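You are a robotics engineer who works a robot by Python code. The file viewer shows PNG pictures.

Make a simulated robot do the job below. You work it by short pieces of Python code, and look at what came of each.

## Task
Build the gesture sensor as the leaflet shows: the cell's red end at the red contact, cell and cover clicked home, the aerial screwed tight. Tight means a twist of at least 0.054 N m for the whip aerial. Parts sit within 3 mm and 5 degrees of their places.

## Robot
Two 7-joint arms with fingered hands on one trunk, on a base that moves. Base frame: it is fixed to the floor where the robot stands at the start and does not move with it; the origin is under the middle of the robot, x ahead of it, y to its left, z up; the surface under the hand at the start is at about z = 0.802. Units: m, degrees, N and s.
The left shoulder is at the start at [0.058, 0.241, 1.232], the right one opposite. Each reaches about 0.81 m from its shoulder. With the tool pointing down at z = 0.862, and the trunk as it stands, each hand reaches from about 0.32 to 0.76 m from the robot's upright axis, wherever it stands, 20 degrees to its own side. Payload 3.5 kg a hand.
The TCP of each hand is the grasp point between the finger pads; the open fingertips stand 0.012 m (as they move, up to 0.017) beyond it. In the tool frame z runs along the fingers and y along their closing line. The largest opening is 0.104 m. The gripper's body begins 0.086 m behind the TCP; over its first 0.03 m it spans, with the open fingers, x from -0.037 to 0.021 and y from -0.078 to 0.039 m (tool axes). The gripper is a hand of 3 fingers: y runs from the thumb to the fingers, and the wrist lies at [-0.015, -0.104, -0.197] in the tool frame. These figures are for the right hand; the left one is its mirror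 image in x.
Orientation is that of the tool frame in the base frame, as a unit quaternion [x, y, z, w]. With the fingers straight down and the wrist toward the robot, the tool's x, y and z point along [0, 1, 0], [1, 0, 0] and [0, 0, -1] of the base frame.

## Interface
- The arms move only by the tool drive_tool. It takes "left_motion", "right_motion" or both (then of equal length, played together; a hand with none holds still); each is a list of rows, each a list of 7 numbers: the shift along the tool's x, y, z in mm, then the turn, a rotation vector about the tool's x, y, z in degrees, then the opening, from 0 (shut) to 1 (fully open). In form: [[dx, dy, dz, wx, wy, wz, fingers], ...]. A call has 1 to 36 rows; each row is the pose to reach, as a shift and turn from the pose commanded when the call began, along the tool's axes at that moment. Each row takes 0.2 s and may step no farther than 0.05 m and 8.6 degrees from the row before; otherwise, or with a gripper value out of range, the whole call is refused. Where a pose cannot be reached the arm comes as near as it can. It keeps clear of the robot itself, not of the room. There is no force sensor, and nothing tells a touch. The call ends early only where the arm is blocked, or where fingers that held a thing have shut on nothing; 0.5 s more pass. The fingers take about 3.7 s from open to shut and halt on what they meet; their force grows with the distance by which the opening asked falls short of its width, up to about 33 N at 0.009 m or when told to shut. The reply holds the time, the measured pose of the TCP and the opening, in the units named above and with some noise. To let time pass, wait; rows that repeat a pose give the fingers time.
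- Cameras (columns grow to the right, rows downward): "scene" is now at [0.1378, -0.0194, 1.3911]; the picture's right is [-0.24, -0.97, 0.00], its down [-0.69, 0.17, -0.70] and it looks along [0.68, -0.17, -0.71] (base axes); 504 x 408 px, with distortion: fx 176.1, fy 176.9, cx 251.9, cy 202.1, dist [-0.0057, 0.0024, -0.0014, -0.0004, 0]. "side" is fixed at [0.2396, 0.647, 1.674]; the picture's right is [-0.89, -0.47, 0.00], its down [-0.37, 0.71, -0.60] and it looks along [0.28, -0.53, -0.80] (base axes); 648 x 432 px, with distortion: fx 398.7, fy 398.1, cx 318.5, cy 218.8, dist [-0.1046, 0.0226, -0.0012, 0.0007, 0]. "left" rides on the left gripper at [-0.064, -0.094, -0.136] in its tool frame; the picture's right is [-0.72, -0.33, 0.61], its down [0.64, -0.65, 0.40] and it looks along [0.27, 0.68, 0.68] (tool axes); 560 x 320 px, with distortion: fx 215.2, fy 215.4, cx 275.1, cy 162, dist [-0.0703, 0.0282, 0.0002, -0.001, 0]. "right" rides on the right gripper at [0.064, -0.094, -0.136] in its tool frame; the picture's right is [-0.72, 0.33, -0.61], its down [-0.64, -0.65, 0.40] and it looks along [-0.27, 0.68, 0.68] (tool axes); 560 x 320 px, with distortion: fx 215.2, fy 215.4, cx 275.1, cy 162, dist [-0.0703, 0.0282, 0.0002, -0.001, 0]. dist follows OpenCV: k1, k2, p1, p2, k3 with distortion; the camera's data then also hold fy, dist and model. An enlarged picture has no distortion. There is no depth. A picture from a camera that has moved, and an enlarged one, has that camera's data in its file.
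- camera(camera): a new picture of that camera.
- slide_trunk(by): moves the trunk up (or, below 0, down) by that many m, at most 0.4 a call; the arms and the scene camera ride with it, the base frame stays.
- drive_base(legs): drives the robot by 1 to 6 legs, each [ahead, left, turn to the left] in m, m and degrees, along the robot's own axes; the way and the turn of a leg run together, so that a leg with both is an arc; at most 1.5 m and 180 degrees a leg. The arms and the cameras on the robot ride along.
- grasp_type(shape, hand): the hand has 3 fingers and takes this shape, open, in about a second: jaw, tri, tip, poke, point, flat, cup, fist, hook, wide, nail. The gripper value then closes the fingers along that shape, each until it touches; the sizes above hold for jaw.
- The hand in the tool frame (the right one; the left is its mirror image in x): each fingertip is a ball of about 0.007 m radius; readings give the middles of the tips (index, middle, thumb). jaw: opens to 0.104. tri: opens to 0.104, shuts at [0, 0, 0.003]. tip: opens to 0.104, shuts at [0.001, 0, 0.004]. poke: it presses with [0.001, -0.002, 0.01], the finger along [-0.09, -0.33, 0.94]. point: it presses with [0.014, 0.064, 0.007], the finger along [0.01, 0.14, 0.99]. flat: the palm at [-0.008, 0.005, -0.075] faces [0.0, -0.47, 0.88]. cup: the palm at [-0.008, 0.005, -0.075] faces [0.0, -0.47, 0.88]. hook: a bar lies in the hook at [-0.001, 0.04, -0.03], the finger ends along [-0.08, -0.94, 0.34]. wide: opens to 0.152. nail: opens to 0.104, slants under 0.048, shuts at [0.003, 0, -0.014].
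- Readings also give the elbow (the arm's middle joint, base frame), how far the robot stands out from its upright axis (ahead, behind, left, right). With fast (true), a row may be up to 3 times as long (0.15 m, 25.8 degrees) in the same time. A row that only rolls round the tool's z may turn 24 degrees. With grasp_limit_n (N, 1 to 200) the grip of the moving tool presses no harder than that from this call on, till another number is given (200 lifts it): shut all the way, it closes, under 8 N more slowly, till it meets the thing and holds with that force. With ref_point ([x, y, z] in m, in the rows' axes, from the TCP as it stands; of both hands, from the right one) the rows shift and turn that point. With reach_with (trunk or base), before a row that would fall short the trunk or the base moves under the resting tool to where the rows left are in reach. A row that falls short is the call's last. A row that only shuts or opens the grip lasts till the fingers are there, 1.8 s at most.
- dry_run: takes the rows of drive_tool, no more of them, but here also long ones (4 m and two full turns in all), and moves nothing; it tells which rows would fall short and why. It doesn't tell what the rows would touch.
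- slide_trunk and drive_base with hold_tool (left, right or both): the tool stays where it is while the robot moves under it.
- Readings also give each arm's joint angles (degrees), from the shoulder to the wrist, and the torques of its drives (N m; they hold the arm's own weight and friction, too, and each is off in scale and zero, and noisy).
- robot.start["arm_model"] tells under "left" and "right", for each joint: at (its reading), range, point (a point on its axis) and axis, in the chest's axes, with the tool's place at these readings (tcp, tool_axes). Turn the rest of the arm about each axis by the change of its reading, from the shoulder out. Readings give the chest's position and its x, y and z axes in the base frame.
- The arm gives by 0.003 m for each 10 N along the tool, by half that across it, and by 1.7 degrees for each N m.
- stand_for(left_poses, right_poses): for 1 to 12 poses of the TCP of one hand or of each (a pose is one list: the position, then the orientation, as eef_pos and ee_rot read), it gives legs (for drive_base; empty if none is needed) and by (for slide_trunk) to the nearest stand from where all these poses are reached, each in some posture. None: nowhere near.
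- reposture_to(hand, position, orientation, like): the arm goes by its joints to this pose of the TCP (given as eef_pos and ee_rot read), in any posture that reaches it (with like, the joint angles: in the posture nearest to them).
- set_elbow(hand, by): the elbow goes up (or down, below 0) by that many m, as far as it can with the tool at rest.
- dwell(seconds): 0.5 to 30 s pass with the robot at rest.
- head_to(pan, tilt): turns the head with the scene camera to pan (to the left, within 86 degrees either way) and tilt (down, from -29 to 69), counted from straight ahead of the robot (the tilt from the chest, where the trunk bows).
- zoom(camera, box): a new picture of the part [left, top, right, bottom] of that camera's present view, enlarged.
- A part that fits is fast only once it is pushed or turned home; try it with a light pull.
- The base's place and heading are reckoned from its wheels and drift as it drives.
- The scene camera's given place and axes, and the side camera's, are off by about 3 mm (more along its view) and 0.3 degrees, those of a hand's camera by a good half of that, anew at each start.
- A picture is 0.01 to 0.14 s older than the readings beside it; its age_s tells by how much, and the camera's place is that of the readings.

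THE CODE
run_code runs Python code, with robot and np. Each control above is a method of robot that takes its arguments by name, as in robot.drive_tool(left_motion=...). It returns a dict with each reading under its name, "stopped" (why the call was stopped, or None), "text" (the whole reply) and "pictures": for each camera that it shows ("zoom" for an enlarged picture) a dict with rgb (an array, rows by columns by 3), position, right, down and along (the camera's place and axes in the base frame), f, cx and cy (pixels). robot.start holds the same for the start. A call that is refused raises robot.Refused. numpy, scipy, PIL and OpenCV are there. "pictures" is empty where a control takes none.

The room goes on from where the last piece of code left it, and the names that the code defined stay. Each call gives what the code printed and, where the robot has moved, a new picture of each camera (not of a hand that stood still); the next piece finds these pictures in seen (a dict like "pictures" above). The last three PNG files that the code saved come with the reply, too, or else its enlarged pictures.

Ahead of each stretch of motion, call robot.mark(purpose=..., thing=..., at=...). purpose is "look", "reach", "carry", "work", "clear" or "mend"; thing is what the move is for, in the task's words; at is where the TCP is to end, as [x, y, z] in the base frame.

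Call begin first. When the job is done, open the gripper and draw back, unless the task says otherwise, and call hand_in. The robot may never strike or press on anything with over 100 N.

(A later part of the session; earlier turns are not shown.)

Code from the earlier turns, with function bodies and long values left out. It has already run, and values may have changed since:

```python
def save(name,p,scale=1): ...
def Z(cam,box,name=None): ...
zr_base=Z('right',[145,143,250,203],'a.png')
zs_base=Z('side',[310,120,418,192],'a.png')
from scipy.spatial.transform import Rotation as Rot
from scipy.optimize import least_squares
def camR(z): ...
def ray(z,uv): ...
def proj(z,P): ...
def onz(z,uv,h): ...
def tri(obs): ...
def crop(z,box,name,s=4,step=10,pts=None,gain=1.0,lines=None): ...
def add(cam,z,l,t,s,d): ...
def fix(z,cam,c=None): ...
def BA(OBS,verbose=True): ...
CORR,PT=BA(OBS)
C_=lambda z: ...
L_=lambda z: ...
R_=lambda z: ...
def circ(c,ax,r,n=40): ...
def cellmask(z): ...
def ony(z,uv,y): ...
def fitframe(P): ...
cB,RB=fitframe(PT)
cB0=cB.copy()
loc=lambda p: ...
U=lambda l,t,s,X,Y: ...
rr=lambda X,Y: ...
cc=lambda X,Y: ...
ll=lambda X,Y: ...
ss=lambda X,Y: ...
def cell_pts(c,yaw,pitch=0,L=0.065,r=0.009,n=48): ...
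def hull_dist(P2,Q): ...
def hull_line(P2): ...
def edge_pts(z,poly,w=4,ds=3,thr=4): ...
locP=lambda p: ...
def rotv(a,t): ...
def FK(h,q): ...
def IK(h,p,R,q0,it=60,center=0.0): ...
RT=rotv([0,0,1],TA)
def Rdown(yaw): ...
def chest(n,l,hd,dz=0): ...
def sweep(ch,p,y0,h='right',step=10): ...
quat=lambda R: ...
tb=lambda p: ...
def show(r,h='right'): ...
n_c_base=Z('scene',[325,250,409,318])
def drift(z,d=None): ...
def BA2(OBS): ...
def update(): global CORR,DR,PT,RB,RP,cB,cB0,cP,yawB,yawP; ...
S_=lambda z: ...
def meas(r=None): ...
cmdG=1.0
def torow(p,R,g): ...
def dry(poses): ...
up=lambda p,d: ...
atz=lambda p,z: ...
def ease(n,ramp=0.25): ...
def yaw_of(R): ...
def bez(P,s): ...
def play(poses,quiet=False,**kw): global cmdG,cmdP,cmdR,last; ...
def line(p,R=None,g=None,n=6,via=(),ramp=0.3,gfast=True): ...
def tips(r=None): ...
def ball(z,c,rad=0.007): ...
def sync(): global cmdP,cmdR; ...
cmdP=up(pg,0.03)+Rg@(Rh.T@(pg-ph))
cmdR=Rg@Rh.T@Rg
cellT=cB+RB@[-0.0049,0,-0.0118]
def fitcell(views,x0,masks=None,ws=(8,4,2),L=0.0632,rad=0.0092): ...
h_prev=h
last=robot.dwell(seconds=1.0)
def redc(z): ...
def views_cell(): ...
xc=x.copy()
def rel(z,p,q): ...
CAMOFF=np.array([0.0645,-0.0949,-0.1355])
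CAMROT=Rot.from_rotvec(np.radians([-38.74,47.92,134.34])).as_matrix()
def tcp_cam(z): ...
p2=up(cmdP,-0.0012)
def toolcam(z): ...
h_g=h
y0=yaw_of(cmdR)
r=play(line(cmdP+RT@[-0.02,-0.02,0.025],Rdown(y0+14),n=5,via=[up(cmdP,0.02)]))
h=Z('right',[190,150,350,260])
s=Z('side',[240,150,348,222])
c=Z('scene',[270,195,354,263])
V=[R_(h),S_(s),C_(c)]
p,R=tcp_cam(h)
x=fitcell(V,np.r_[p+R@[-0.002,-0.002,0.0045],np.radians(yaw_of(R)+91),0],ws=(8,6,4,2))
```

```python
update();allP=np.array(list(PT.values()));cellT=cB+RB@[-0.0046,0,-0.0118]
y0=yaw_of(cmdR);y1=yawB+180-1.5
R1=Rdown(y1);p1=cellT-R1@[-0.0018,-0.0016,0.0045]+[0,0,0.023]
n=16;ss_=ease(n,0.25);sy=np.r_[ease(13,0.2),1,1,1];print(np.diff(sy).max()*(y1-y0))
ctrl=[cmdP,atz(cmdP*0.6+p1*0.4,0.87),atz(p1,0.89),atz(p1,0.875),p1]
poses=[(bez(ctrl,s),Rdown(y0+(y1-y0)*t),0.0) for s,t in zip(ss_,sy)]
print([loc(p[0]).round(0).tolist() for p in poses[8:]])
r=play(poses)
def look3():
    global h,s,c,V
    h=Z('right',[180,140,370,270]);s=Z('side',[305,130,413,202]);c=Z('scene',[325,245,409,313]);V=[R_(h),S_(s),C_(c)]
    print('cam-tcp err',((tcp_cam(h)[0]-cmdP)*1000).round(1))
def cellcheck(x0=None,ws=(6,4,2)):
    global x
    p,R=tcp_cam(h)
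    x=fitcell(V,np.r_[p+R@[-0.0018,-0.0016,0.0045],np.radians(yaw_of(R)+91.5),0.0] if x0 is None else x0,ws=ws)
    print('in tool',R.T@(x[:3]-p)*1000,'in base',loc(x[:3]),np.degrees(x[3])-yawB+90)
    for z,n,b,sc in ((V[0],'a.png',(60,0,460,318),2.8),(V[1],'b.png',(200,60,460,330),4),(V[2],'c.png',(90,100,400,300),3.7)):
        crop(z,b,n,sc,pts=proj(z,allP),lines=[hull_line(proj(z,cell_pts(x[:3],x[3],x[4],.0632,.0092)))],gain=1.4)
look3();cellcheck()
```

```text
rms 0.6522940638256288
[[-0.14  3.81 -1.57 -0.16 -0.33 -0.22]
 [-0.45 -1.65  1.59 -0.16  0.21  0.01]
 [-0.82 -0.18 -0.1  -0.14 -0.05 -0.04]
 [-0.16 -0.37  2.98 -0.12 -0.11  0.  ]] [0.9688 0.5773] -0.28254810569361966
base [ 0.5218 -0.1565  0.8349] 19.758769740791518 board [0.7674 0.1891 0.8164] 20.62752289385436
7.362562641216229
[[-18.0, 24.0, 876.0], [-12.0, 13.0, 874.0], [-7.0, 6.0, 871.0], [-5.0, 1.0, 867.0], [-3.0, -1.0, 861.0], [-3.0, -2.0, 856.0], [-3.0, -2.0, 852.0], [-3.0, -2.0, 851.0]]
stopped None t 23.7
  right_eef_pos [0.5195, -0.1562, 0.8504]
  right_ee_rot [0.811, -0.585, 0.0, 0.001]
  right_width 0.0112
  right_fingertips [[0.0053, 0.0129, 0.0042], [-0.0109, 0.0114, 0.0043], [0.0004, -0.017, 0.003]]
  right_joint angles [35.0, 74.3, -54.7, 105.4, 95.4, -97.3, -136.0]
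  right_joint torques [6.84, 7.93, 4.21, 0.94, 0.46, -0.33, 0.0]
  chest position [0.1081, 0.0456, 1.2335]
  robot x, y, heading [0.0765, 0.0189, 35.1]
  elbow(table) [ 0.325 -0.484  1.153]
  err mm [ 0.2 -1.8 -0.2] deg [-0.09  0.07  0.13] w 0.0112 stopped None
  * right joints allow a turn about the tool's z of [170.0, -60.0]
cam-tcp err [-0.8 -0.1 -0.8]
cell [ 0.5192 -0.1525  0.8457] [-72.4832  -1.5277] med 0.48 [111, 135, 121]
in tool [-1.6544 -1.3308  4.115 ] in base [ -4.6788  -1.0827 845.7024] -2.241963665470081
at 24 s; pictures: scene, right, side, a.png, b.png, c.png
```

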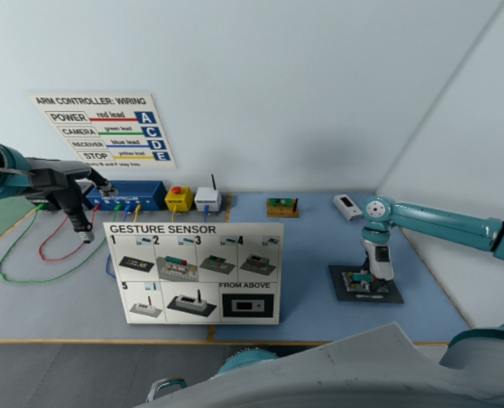

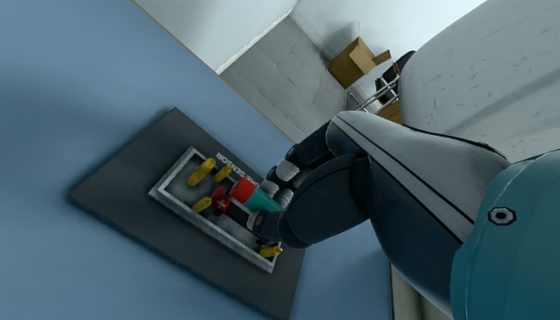

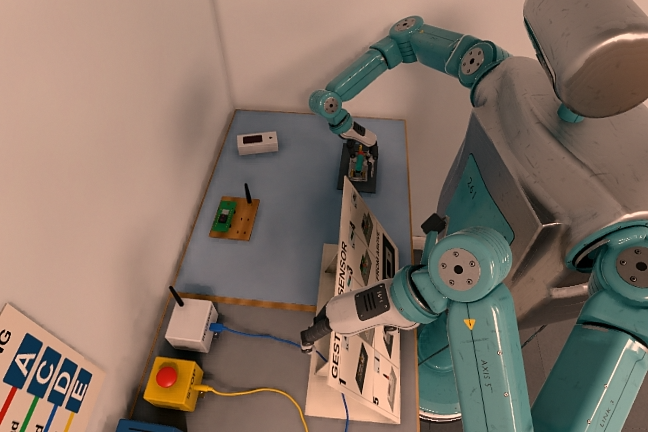

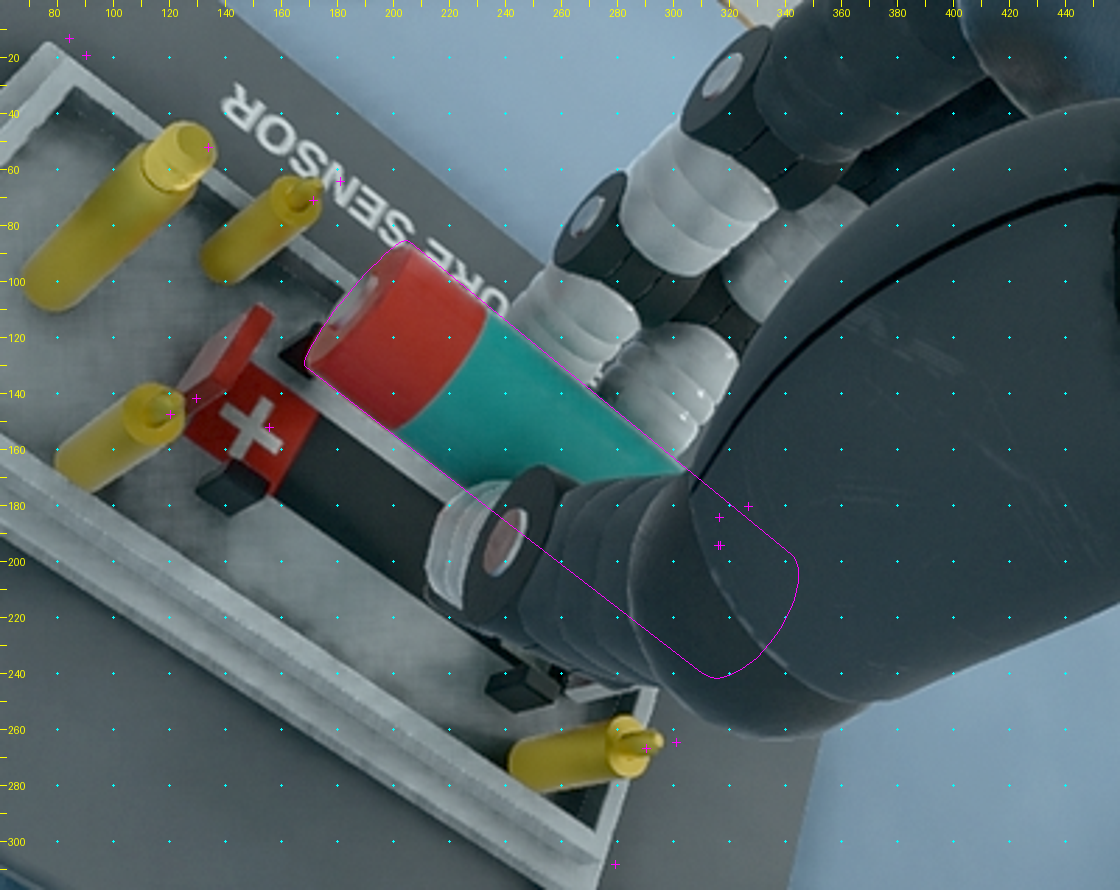

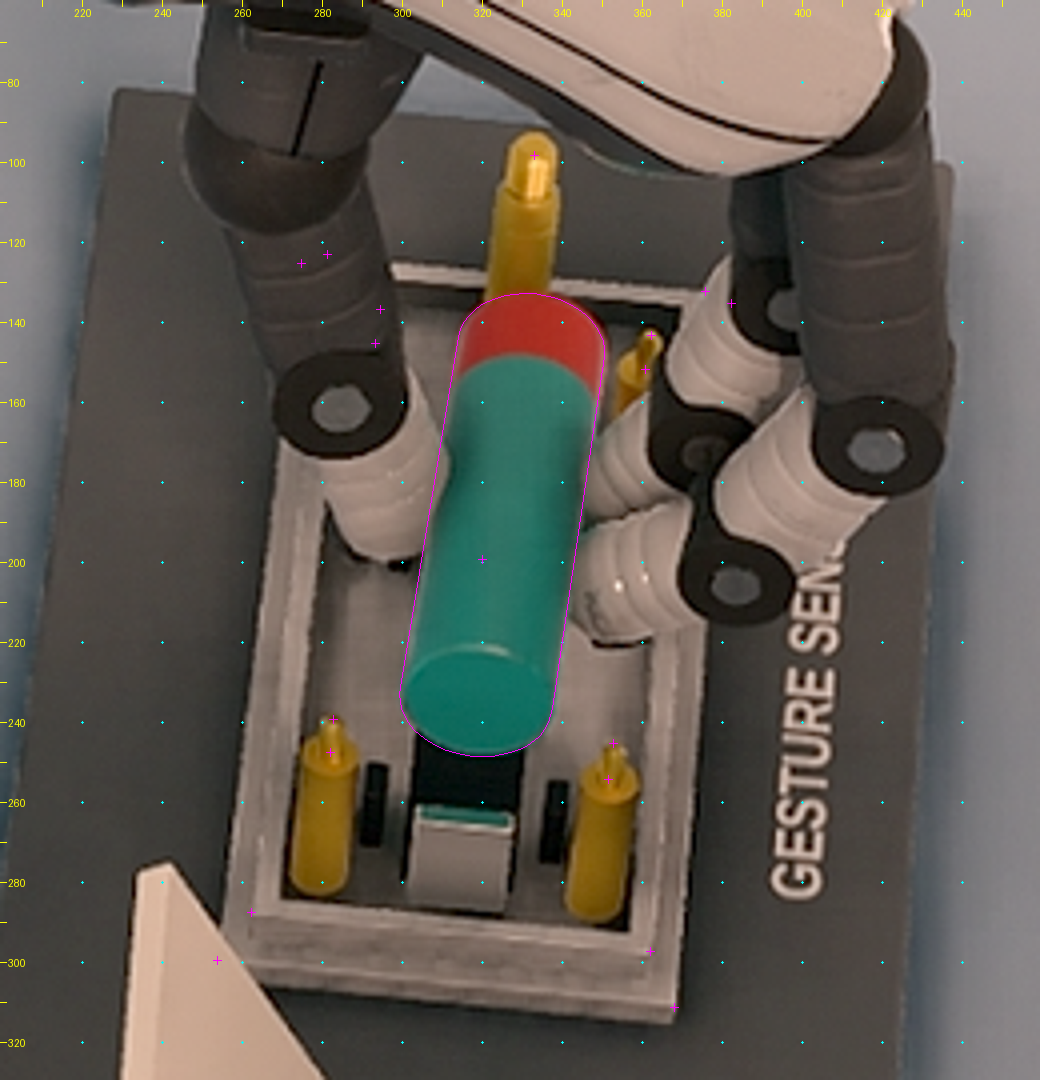

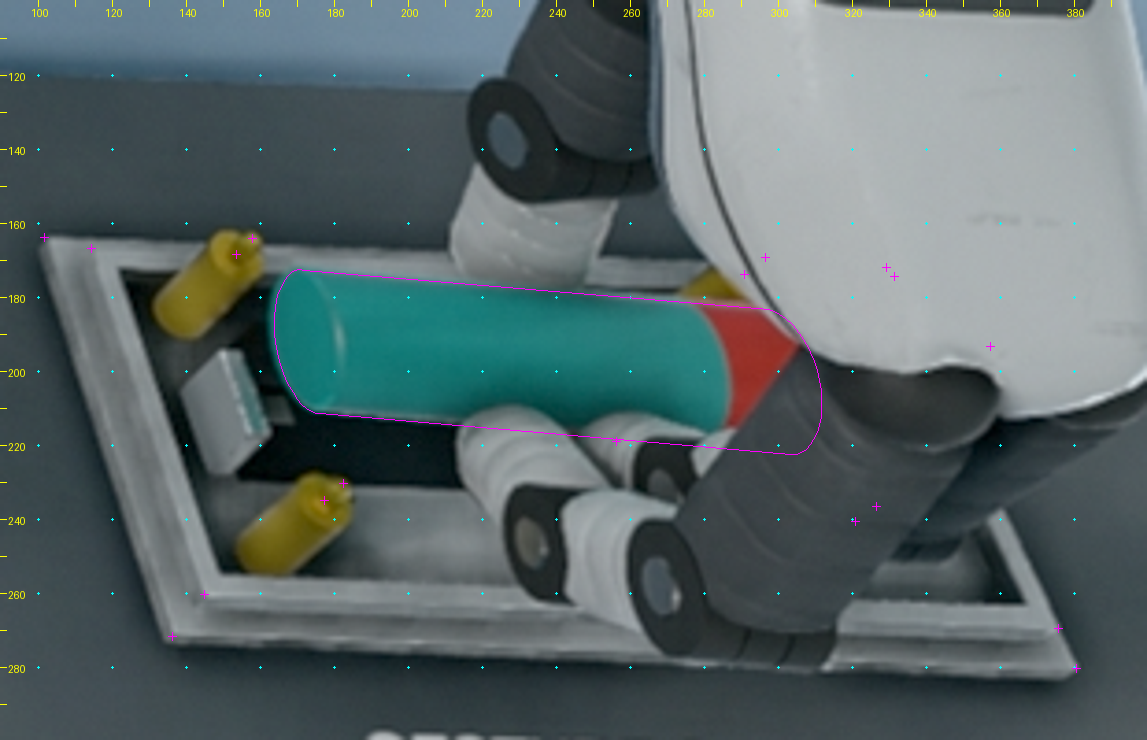

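```python
def pnp(z,l,t,sc,d,P=None):
    P=PT if P is None else P
    X=np.array([P[k] for k in d]);uv=np.array([U(l,t,sc,*d[k]) for k in d])
    f=lambda c:np.r_[(proj(fix(z,None,c),X)-uv).ravel()/0.6,c/np.array([.0015]*3+[.003]*3)]
    s=least_squares(f,np.zeros(6),x_scale=0.001,loss='soft_l1');print('pnp',(s.x[:3]*1000).round(1),np.degrees(s.x[3:]).round(2),'res',(s.fun[:-6]*0.6).round(1))
    return fix(z,None,s.x)
Vh=pnp(R_(h),60,0,2.8,dict(stud=(187,149),pNR=(296,201),pFR=(153,414),pFL=(629,746),plus=(251,427),fNR=(48,42),tipFL=(660,741),tipNR=(320,183),tipFR=(178,398)))
for vs in ([V[1],V[2]],[Vh,V[1]],[Vh,V[2]],[Vh,V[1],V[2]]):
    xx=fitcell(vs,x,ws=(8,4,2));print('   in base',loc(xx[:3]),np.degrees(xx[3])-yawB+90)
x=xx
hh=lambda X,Y:(Vh,U(60,0,2.8,X,Y));s2=lambda X,Y:(V[1],U(200,60,4,X,Y));c2=lambda X,Y:(V[2],U(90,100,3.7,X,Y))
for n,o in dict(red_in_near=[hh(273,313),(S_(zs_base),U(180,130,4,507,393))],grey_in_far=[s2(416,805),c2(243,350)],grey_in_near=[s2(514,812),c2(272,433)],grey_out_near=[s2(513,829),c2(255,441)]).items():
    p,e=tri(o);print(n,loc(p).round(1),e)
W=lambda u,v,z:cB0+RB@np.array([u,v,z])/1000
def boxl(z,u0,u1,v0,v1,z0,z1):
    L=[[W(u0,v0,k),W(u1,v0,k),W(u1,v1,k),W(u0,v1,k),W(u0,v0,k)] for k in (z0,z1)]+[[W(a,b,z0),W(a,b,z1)] for a in (u0,u1) for b in (v0,v1)]
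    return [proj(z,np.array(l)) for l in L]
for z,n,b,sc in ((Vh,'a.png',(100,80,220,190),8),(R_(zr_base),'b.png',(150,80,390,220),5),(C_(n_c_base),'c.png',(130,150,310,220),6)):
    crop(z,b,n,sc,lines=boxl(z,29.2,31.6,-6,6,814.2,829)+boxl(z,-39.6,-37.2,-6,6,814.2,829),gain=1.4)
```

```text
pnp [ 1.8  0.1 -0.5] [0.01 0.18 0.18] res [ 0.1 -0.3 -0.4  0.  -0.5  0.5  0.1  0.1  0.4  0.4  1.4 -0.6 -0.5 -0.4  0.5 -0.2 -0.3  0.4]
cell [ 0.5185 -0.1515  0.847 ] [-72.3752  -1.3461] med 0.49 [132, 125]
   in base [ -5.811   -1.3869 847.024 ] -2.1339377135316084
cell [ 0.5185 -0.1512  0.8474] [-72.767   -1.6803] med 0.48 [116, 133]
   in base [ -6.1278  -1.3715 847.4275] -2.525758455359693
cell [ 0.5184 -0.1512  0.8474] [-72.1149  -0.4925] med 0.29 [112, 124]
   in base [ -6.1548  -1.3806 847.3865] -1.8736204392713063
cell [ 0.5184 -0.1513  0.8473] [-72.4228  -1.1222] med 0.49 [113, 133, 126]
   in base [ -6.0897  -1.4418 847.3304] -2.1815720499859452
red_in_near [ 29.4  -5.8 828.9] [0. 0.]
grey_in_far [-36.1   6.1 827.9] [0.2 0.2]
grey_in_near [-36.7  -5.9 828.9] [0.2 0.2]
grey_out_near [-38.3  -6.2 827.2] [0.1 0.1]
at 24 s; pictures: a.png, b.png, c.png
```

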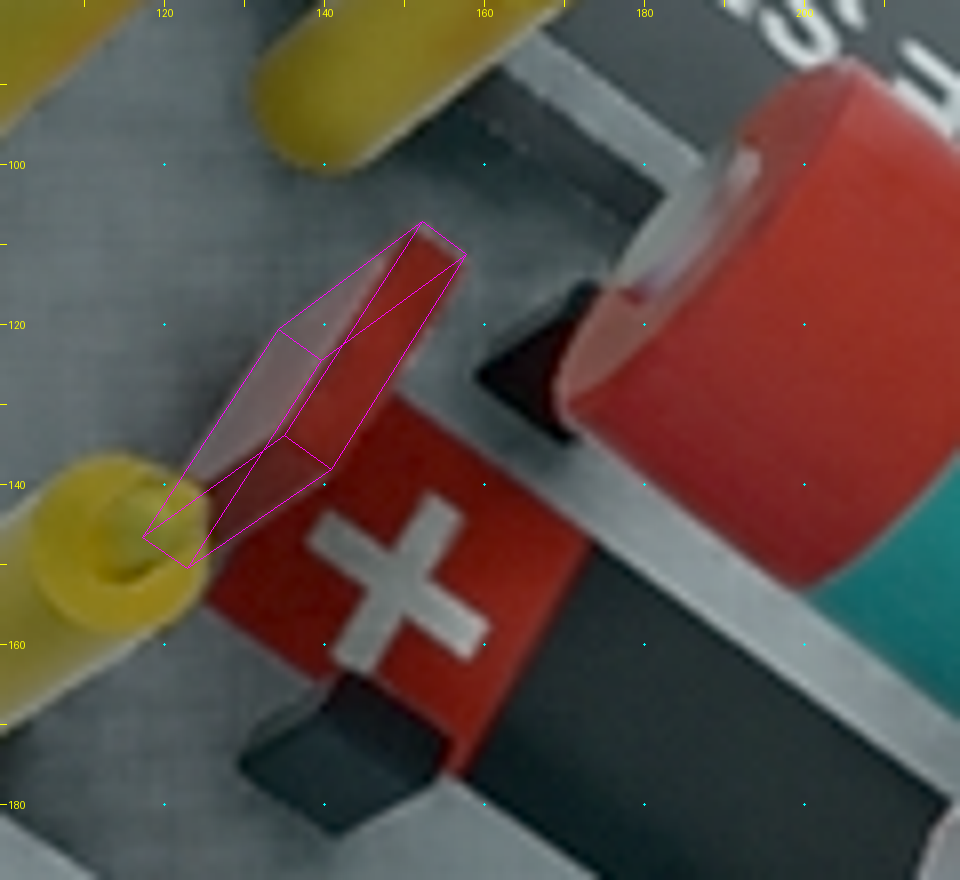

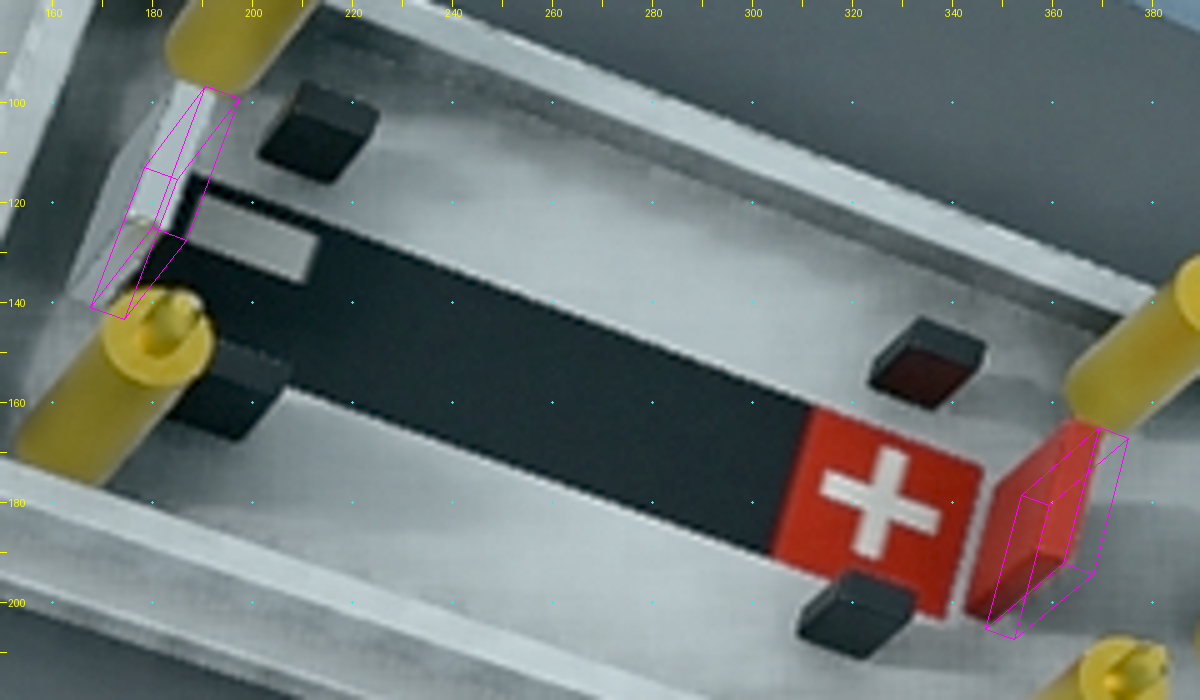

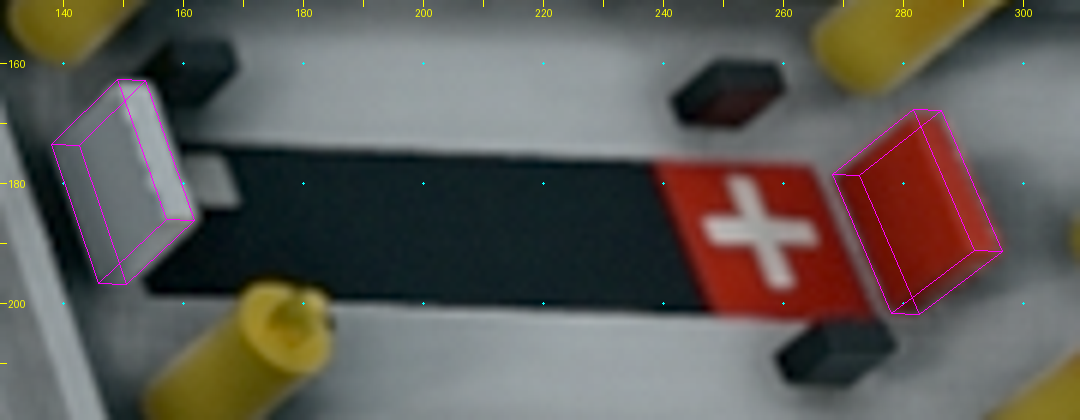

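```python
def moved(c_now,c_new,dR):
    # the commanded pose that takes a held point c_now to c_new and turns the held thing by dR
    return c_new+dR@(cmdP-c_now),dR@cmdR
def celldR(x): return rotv(RB[:,1],x[4])@rotv([0,0,1],np.radians(yawB-90)-x[3])
pn,Rn=moved(x[:3],W(-4.7,0,840),celldR(x))
r=play(line(pn,Rn,n=3),quiet=True)
def cellcheck2(guess,ws=(6,4,2)):
    global x
    look3()
    x=fitcell(V[1:],guess,ws=ws);print('   in base',loc(x[:3]),np.degrees(x[3])-yawB+90,'torques',last['right_joint torques'])
    for z,n,b,sc in ((V[0],'a.png',(60,0,460,318),2.8),(V[1],'b.png',(230,100,420,320),5),(V[2],'c.png',(90,130,350,300),4.4)):
        crop(z,b,n,sc,pts=proj(z,allP),lines=[hull_line(proj(z,cell_pts(x[:3],x[3],x[4],.0632,.0092)))],gain=1.4)
cellcheck2(np.r_[W(-4.7,0,840),np.radians(yawB-90),0])
```

```text
err mm [-1.  -1.4  0.2] deg [-0.22  0.15 -0.08] w 0.0112 stopped None
cam-tcp err [-2.6 -0.1 -0.3]
cell [ 0.5199 -0.1521  0.8408] [-70.9518  -0.6453] med 0.5 [139, 125]
   in base [ -4.7558  -0.3153 840.8046] -0.710543159495046 torques [7.84, 7.36, 3.99, 0.88, 0.36, -0.52, 0.02]
at 25 s; pictures: scene, right, side, a.png, b.png, c.png
```

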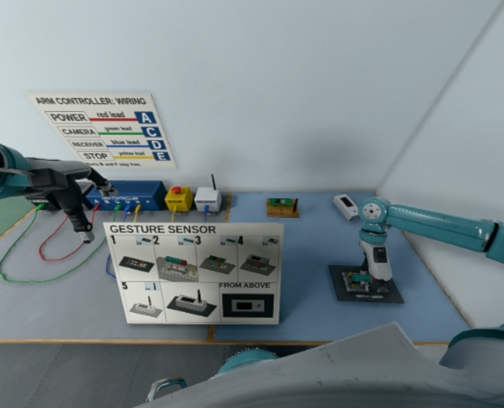

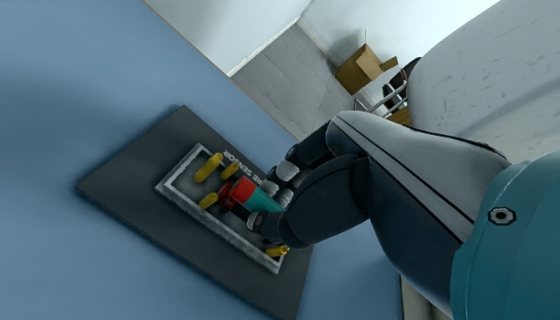

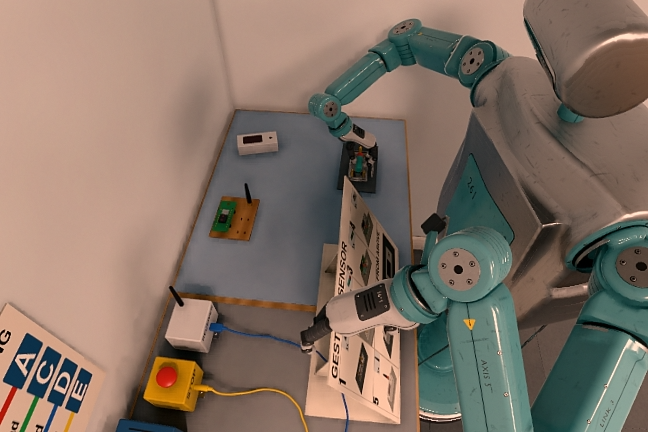

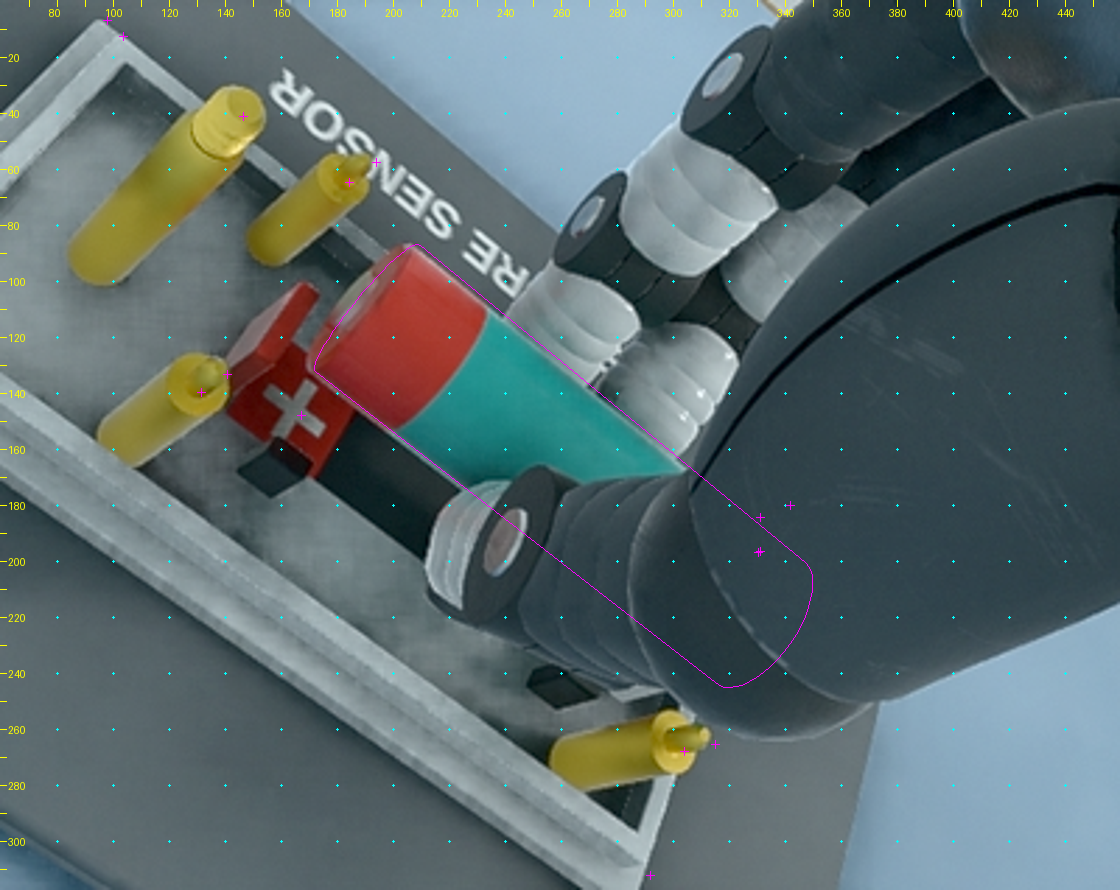

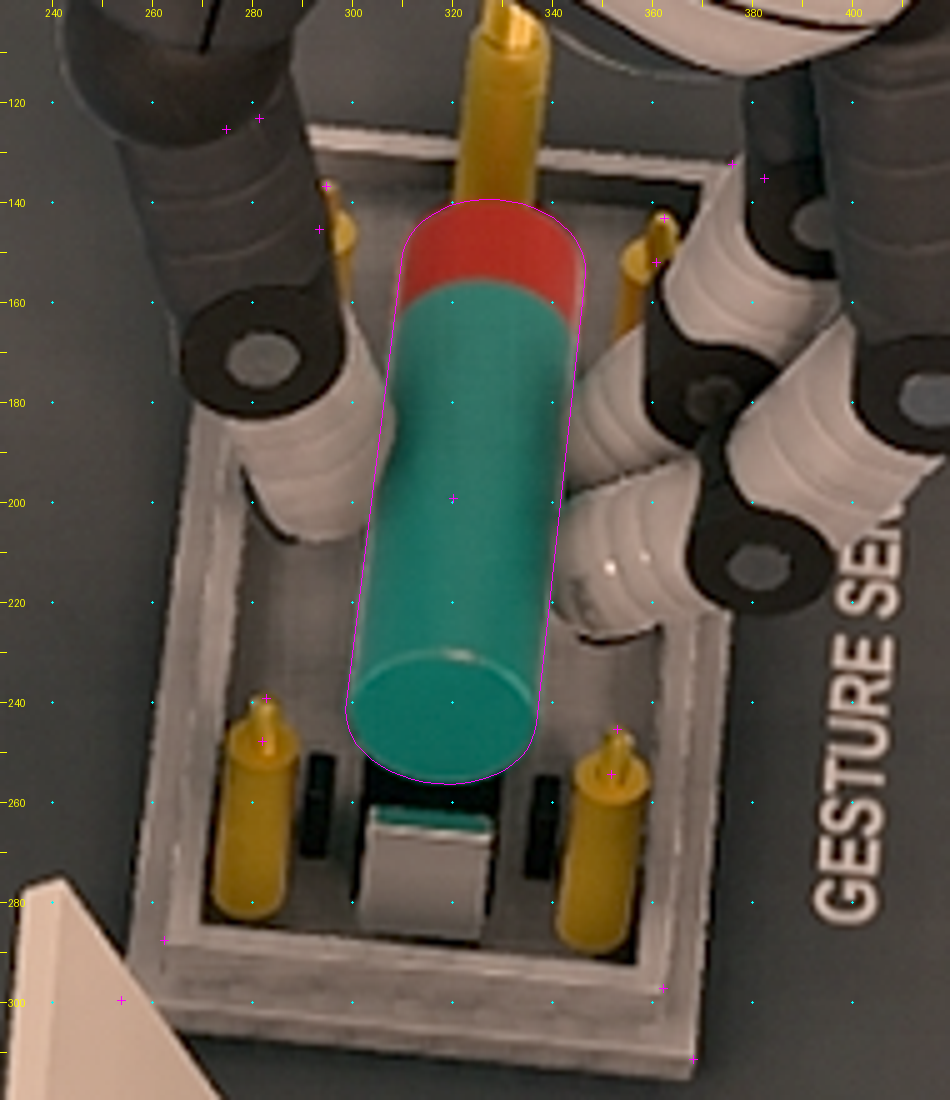

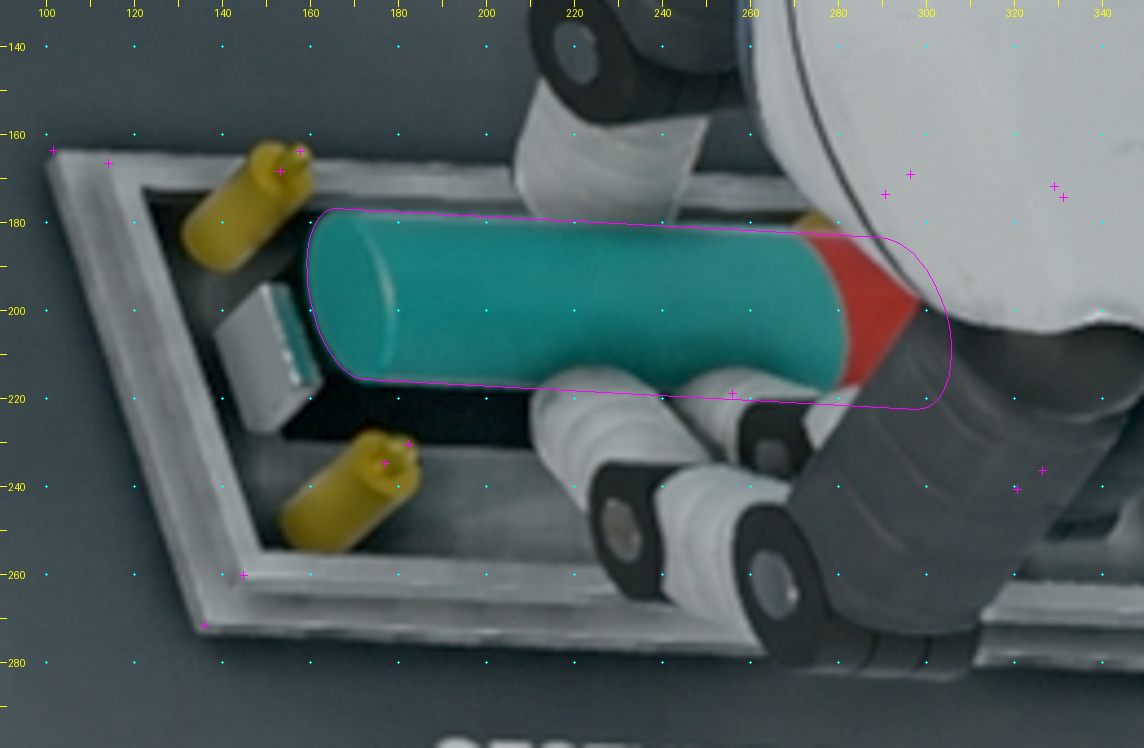

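```python
dR=Rot.from_rotvec(Rot.from_matrix(celldR(x)).as_rotvec()*0.7).as_matrix()
pn,Rn=moved(x[:3],W(-4.7,0,824.0),dR)
r=play(line(pn,Rn,n=6),quiet=True)
cellcheck2(np.r_[W(-4.7,0,825),np.radians(yawB-90),0])
```

```text
err mm [-0.8 -1.5  3.3] deg [0.23 0.15 0.09] w 0.0113 stopped None
cam-tcp err [-3.1 -0.   4.1]
cell [ 0.5204 -0.1524  0.8278] [-70.0095  -3.2654] med 0.45 [113, 114]
   in base [ -4.3781   0.0815 827.8096] 0.23171036252651334 torques [5.54, 6.77, 2.95, 0.72, 0.06, 0.29, -0.07]
at 26 s; pictures: scene, right, side, a.png, b.png, c.png
```

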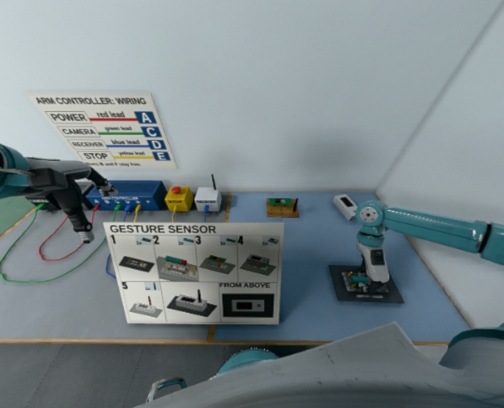

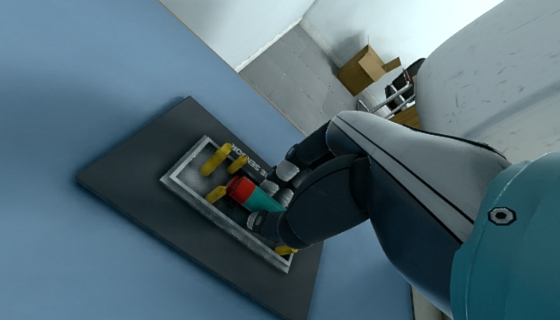

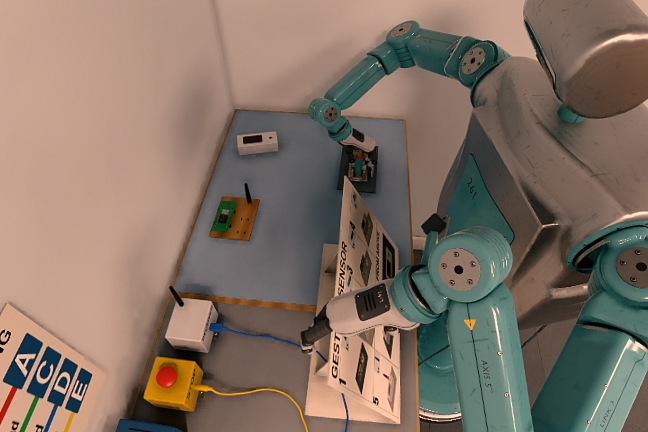

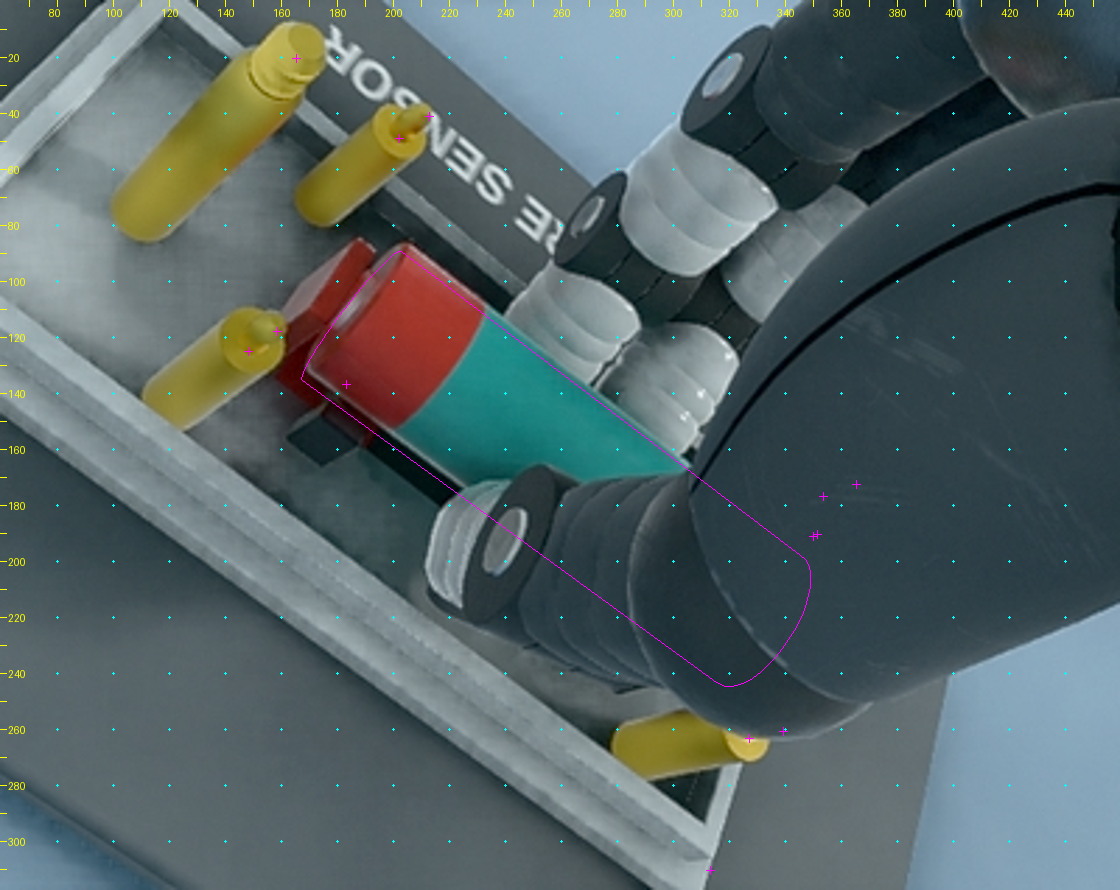

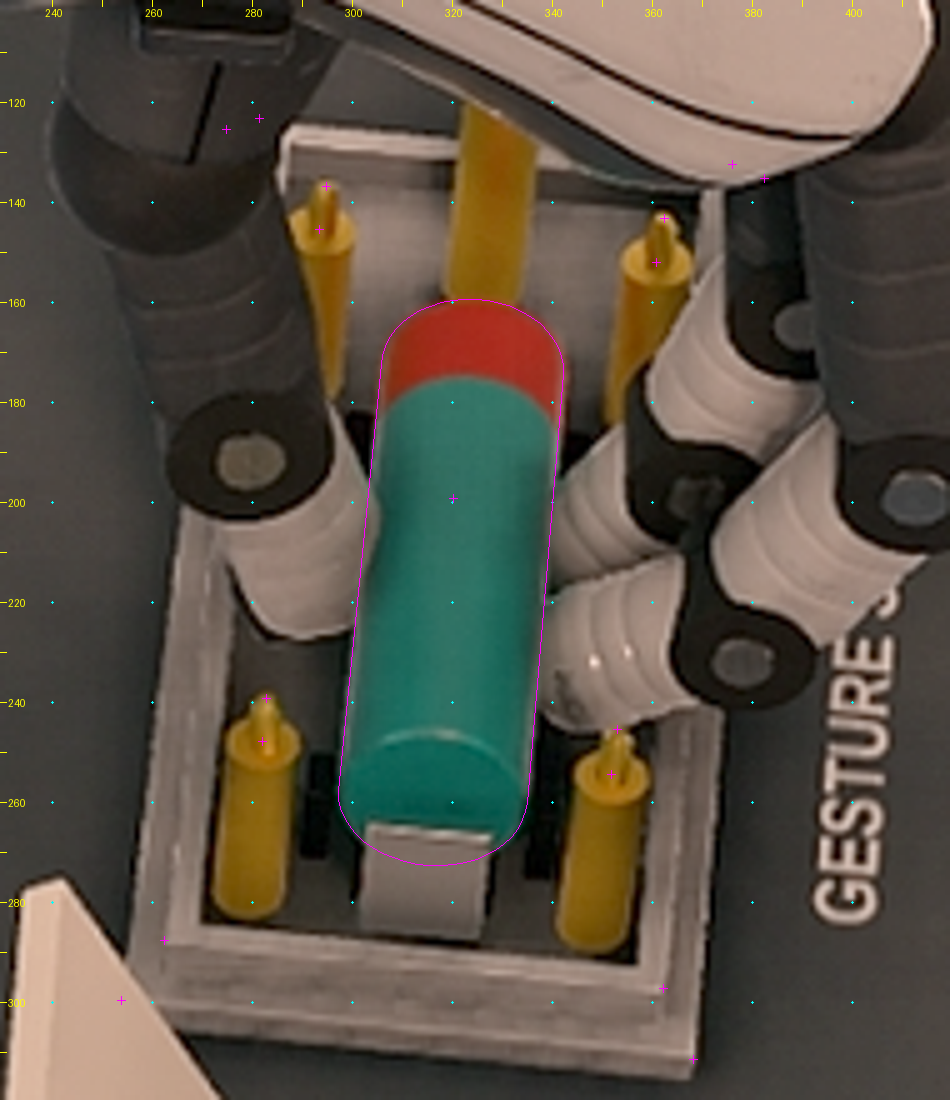

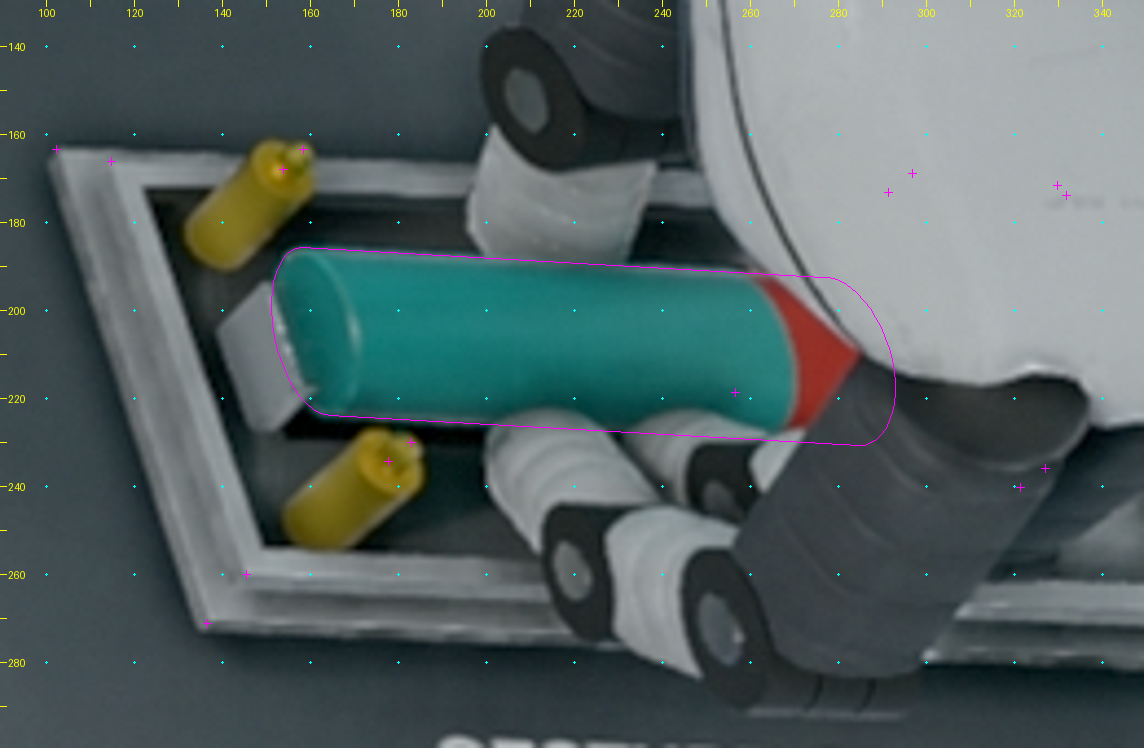

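```python
robot.mark(purpose='work',thing='cell',at=up(cmdP,-0.001).tolist())
pfree=cmdP.copy();h_b=h
r=play(line(up(cmdP,-0.004),n=3),grasp_limit_n=22)
cellcheck2(np.r_[W(-4.7,0,825),np.radians(yawB-90),0])
```

```text
stopped None t 26.6
  right_eef_pos [0.5204, -0.1555, 0.8276]
  right_ee_rot [0.824, -0.567, 0.009, 0.007]
  right_width 0.0105
  right_fingertips [[0.0071, 0.0119, 0.0044], [-0.0114, 0.0114, 0.0046], [0.0005, -0.0145, 0.0039]]
  right_joint angles [36.8, 71.4, -59.4, 102.4, 91.7, -96.4, -138.0]
  right_joint torques [6.12, 6.33, 3.27, 0.78, -0.04, 0.2, -0.05]
  chest position [0.1077, 0.046, 1.2331]
  robot x, y, heading [0.0765, 0.0189, 35.1]
  elbow(table) [ 0.334 -0.477  1.137]
  err mm [-1.2 -0.5  5. ] deg [ 0.23  0.15 -0.  ] w 0.0105 stopped None
  * right joints allow a turn about the tool's z of [170.0, -60.0]
cam-tcp err [-1.8 -0.7  5.4]
cell [ 0.5201 -0.152   0.8243] [-69.0361  -0.3678] med 0.5 [121, 100]
   in base [ -4.823   -0.0639 824.342 ] 1.205082049354985 torques [6.12, 6.33, 3.27, 0.78, -0.04, 0.2, -0.05]
at 27 s; pictures: scene, right, side, a.png, b.png, c.png
```

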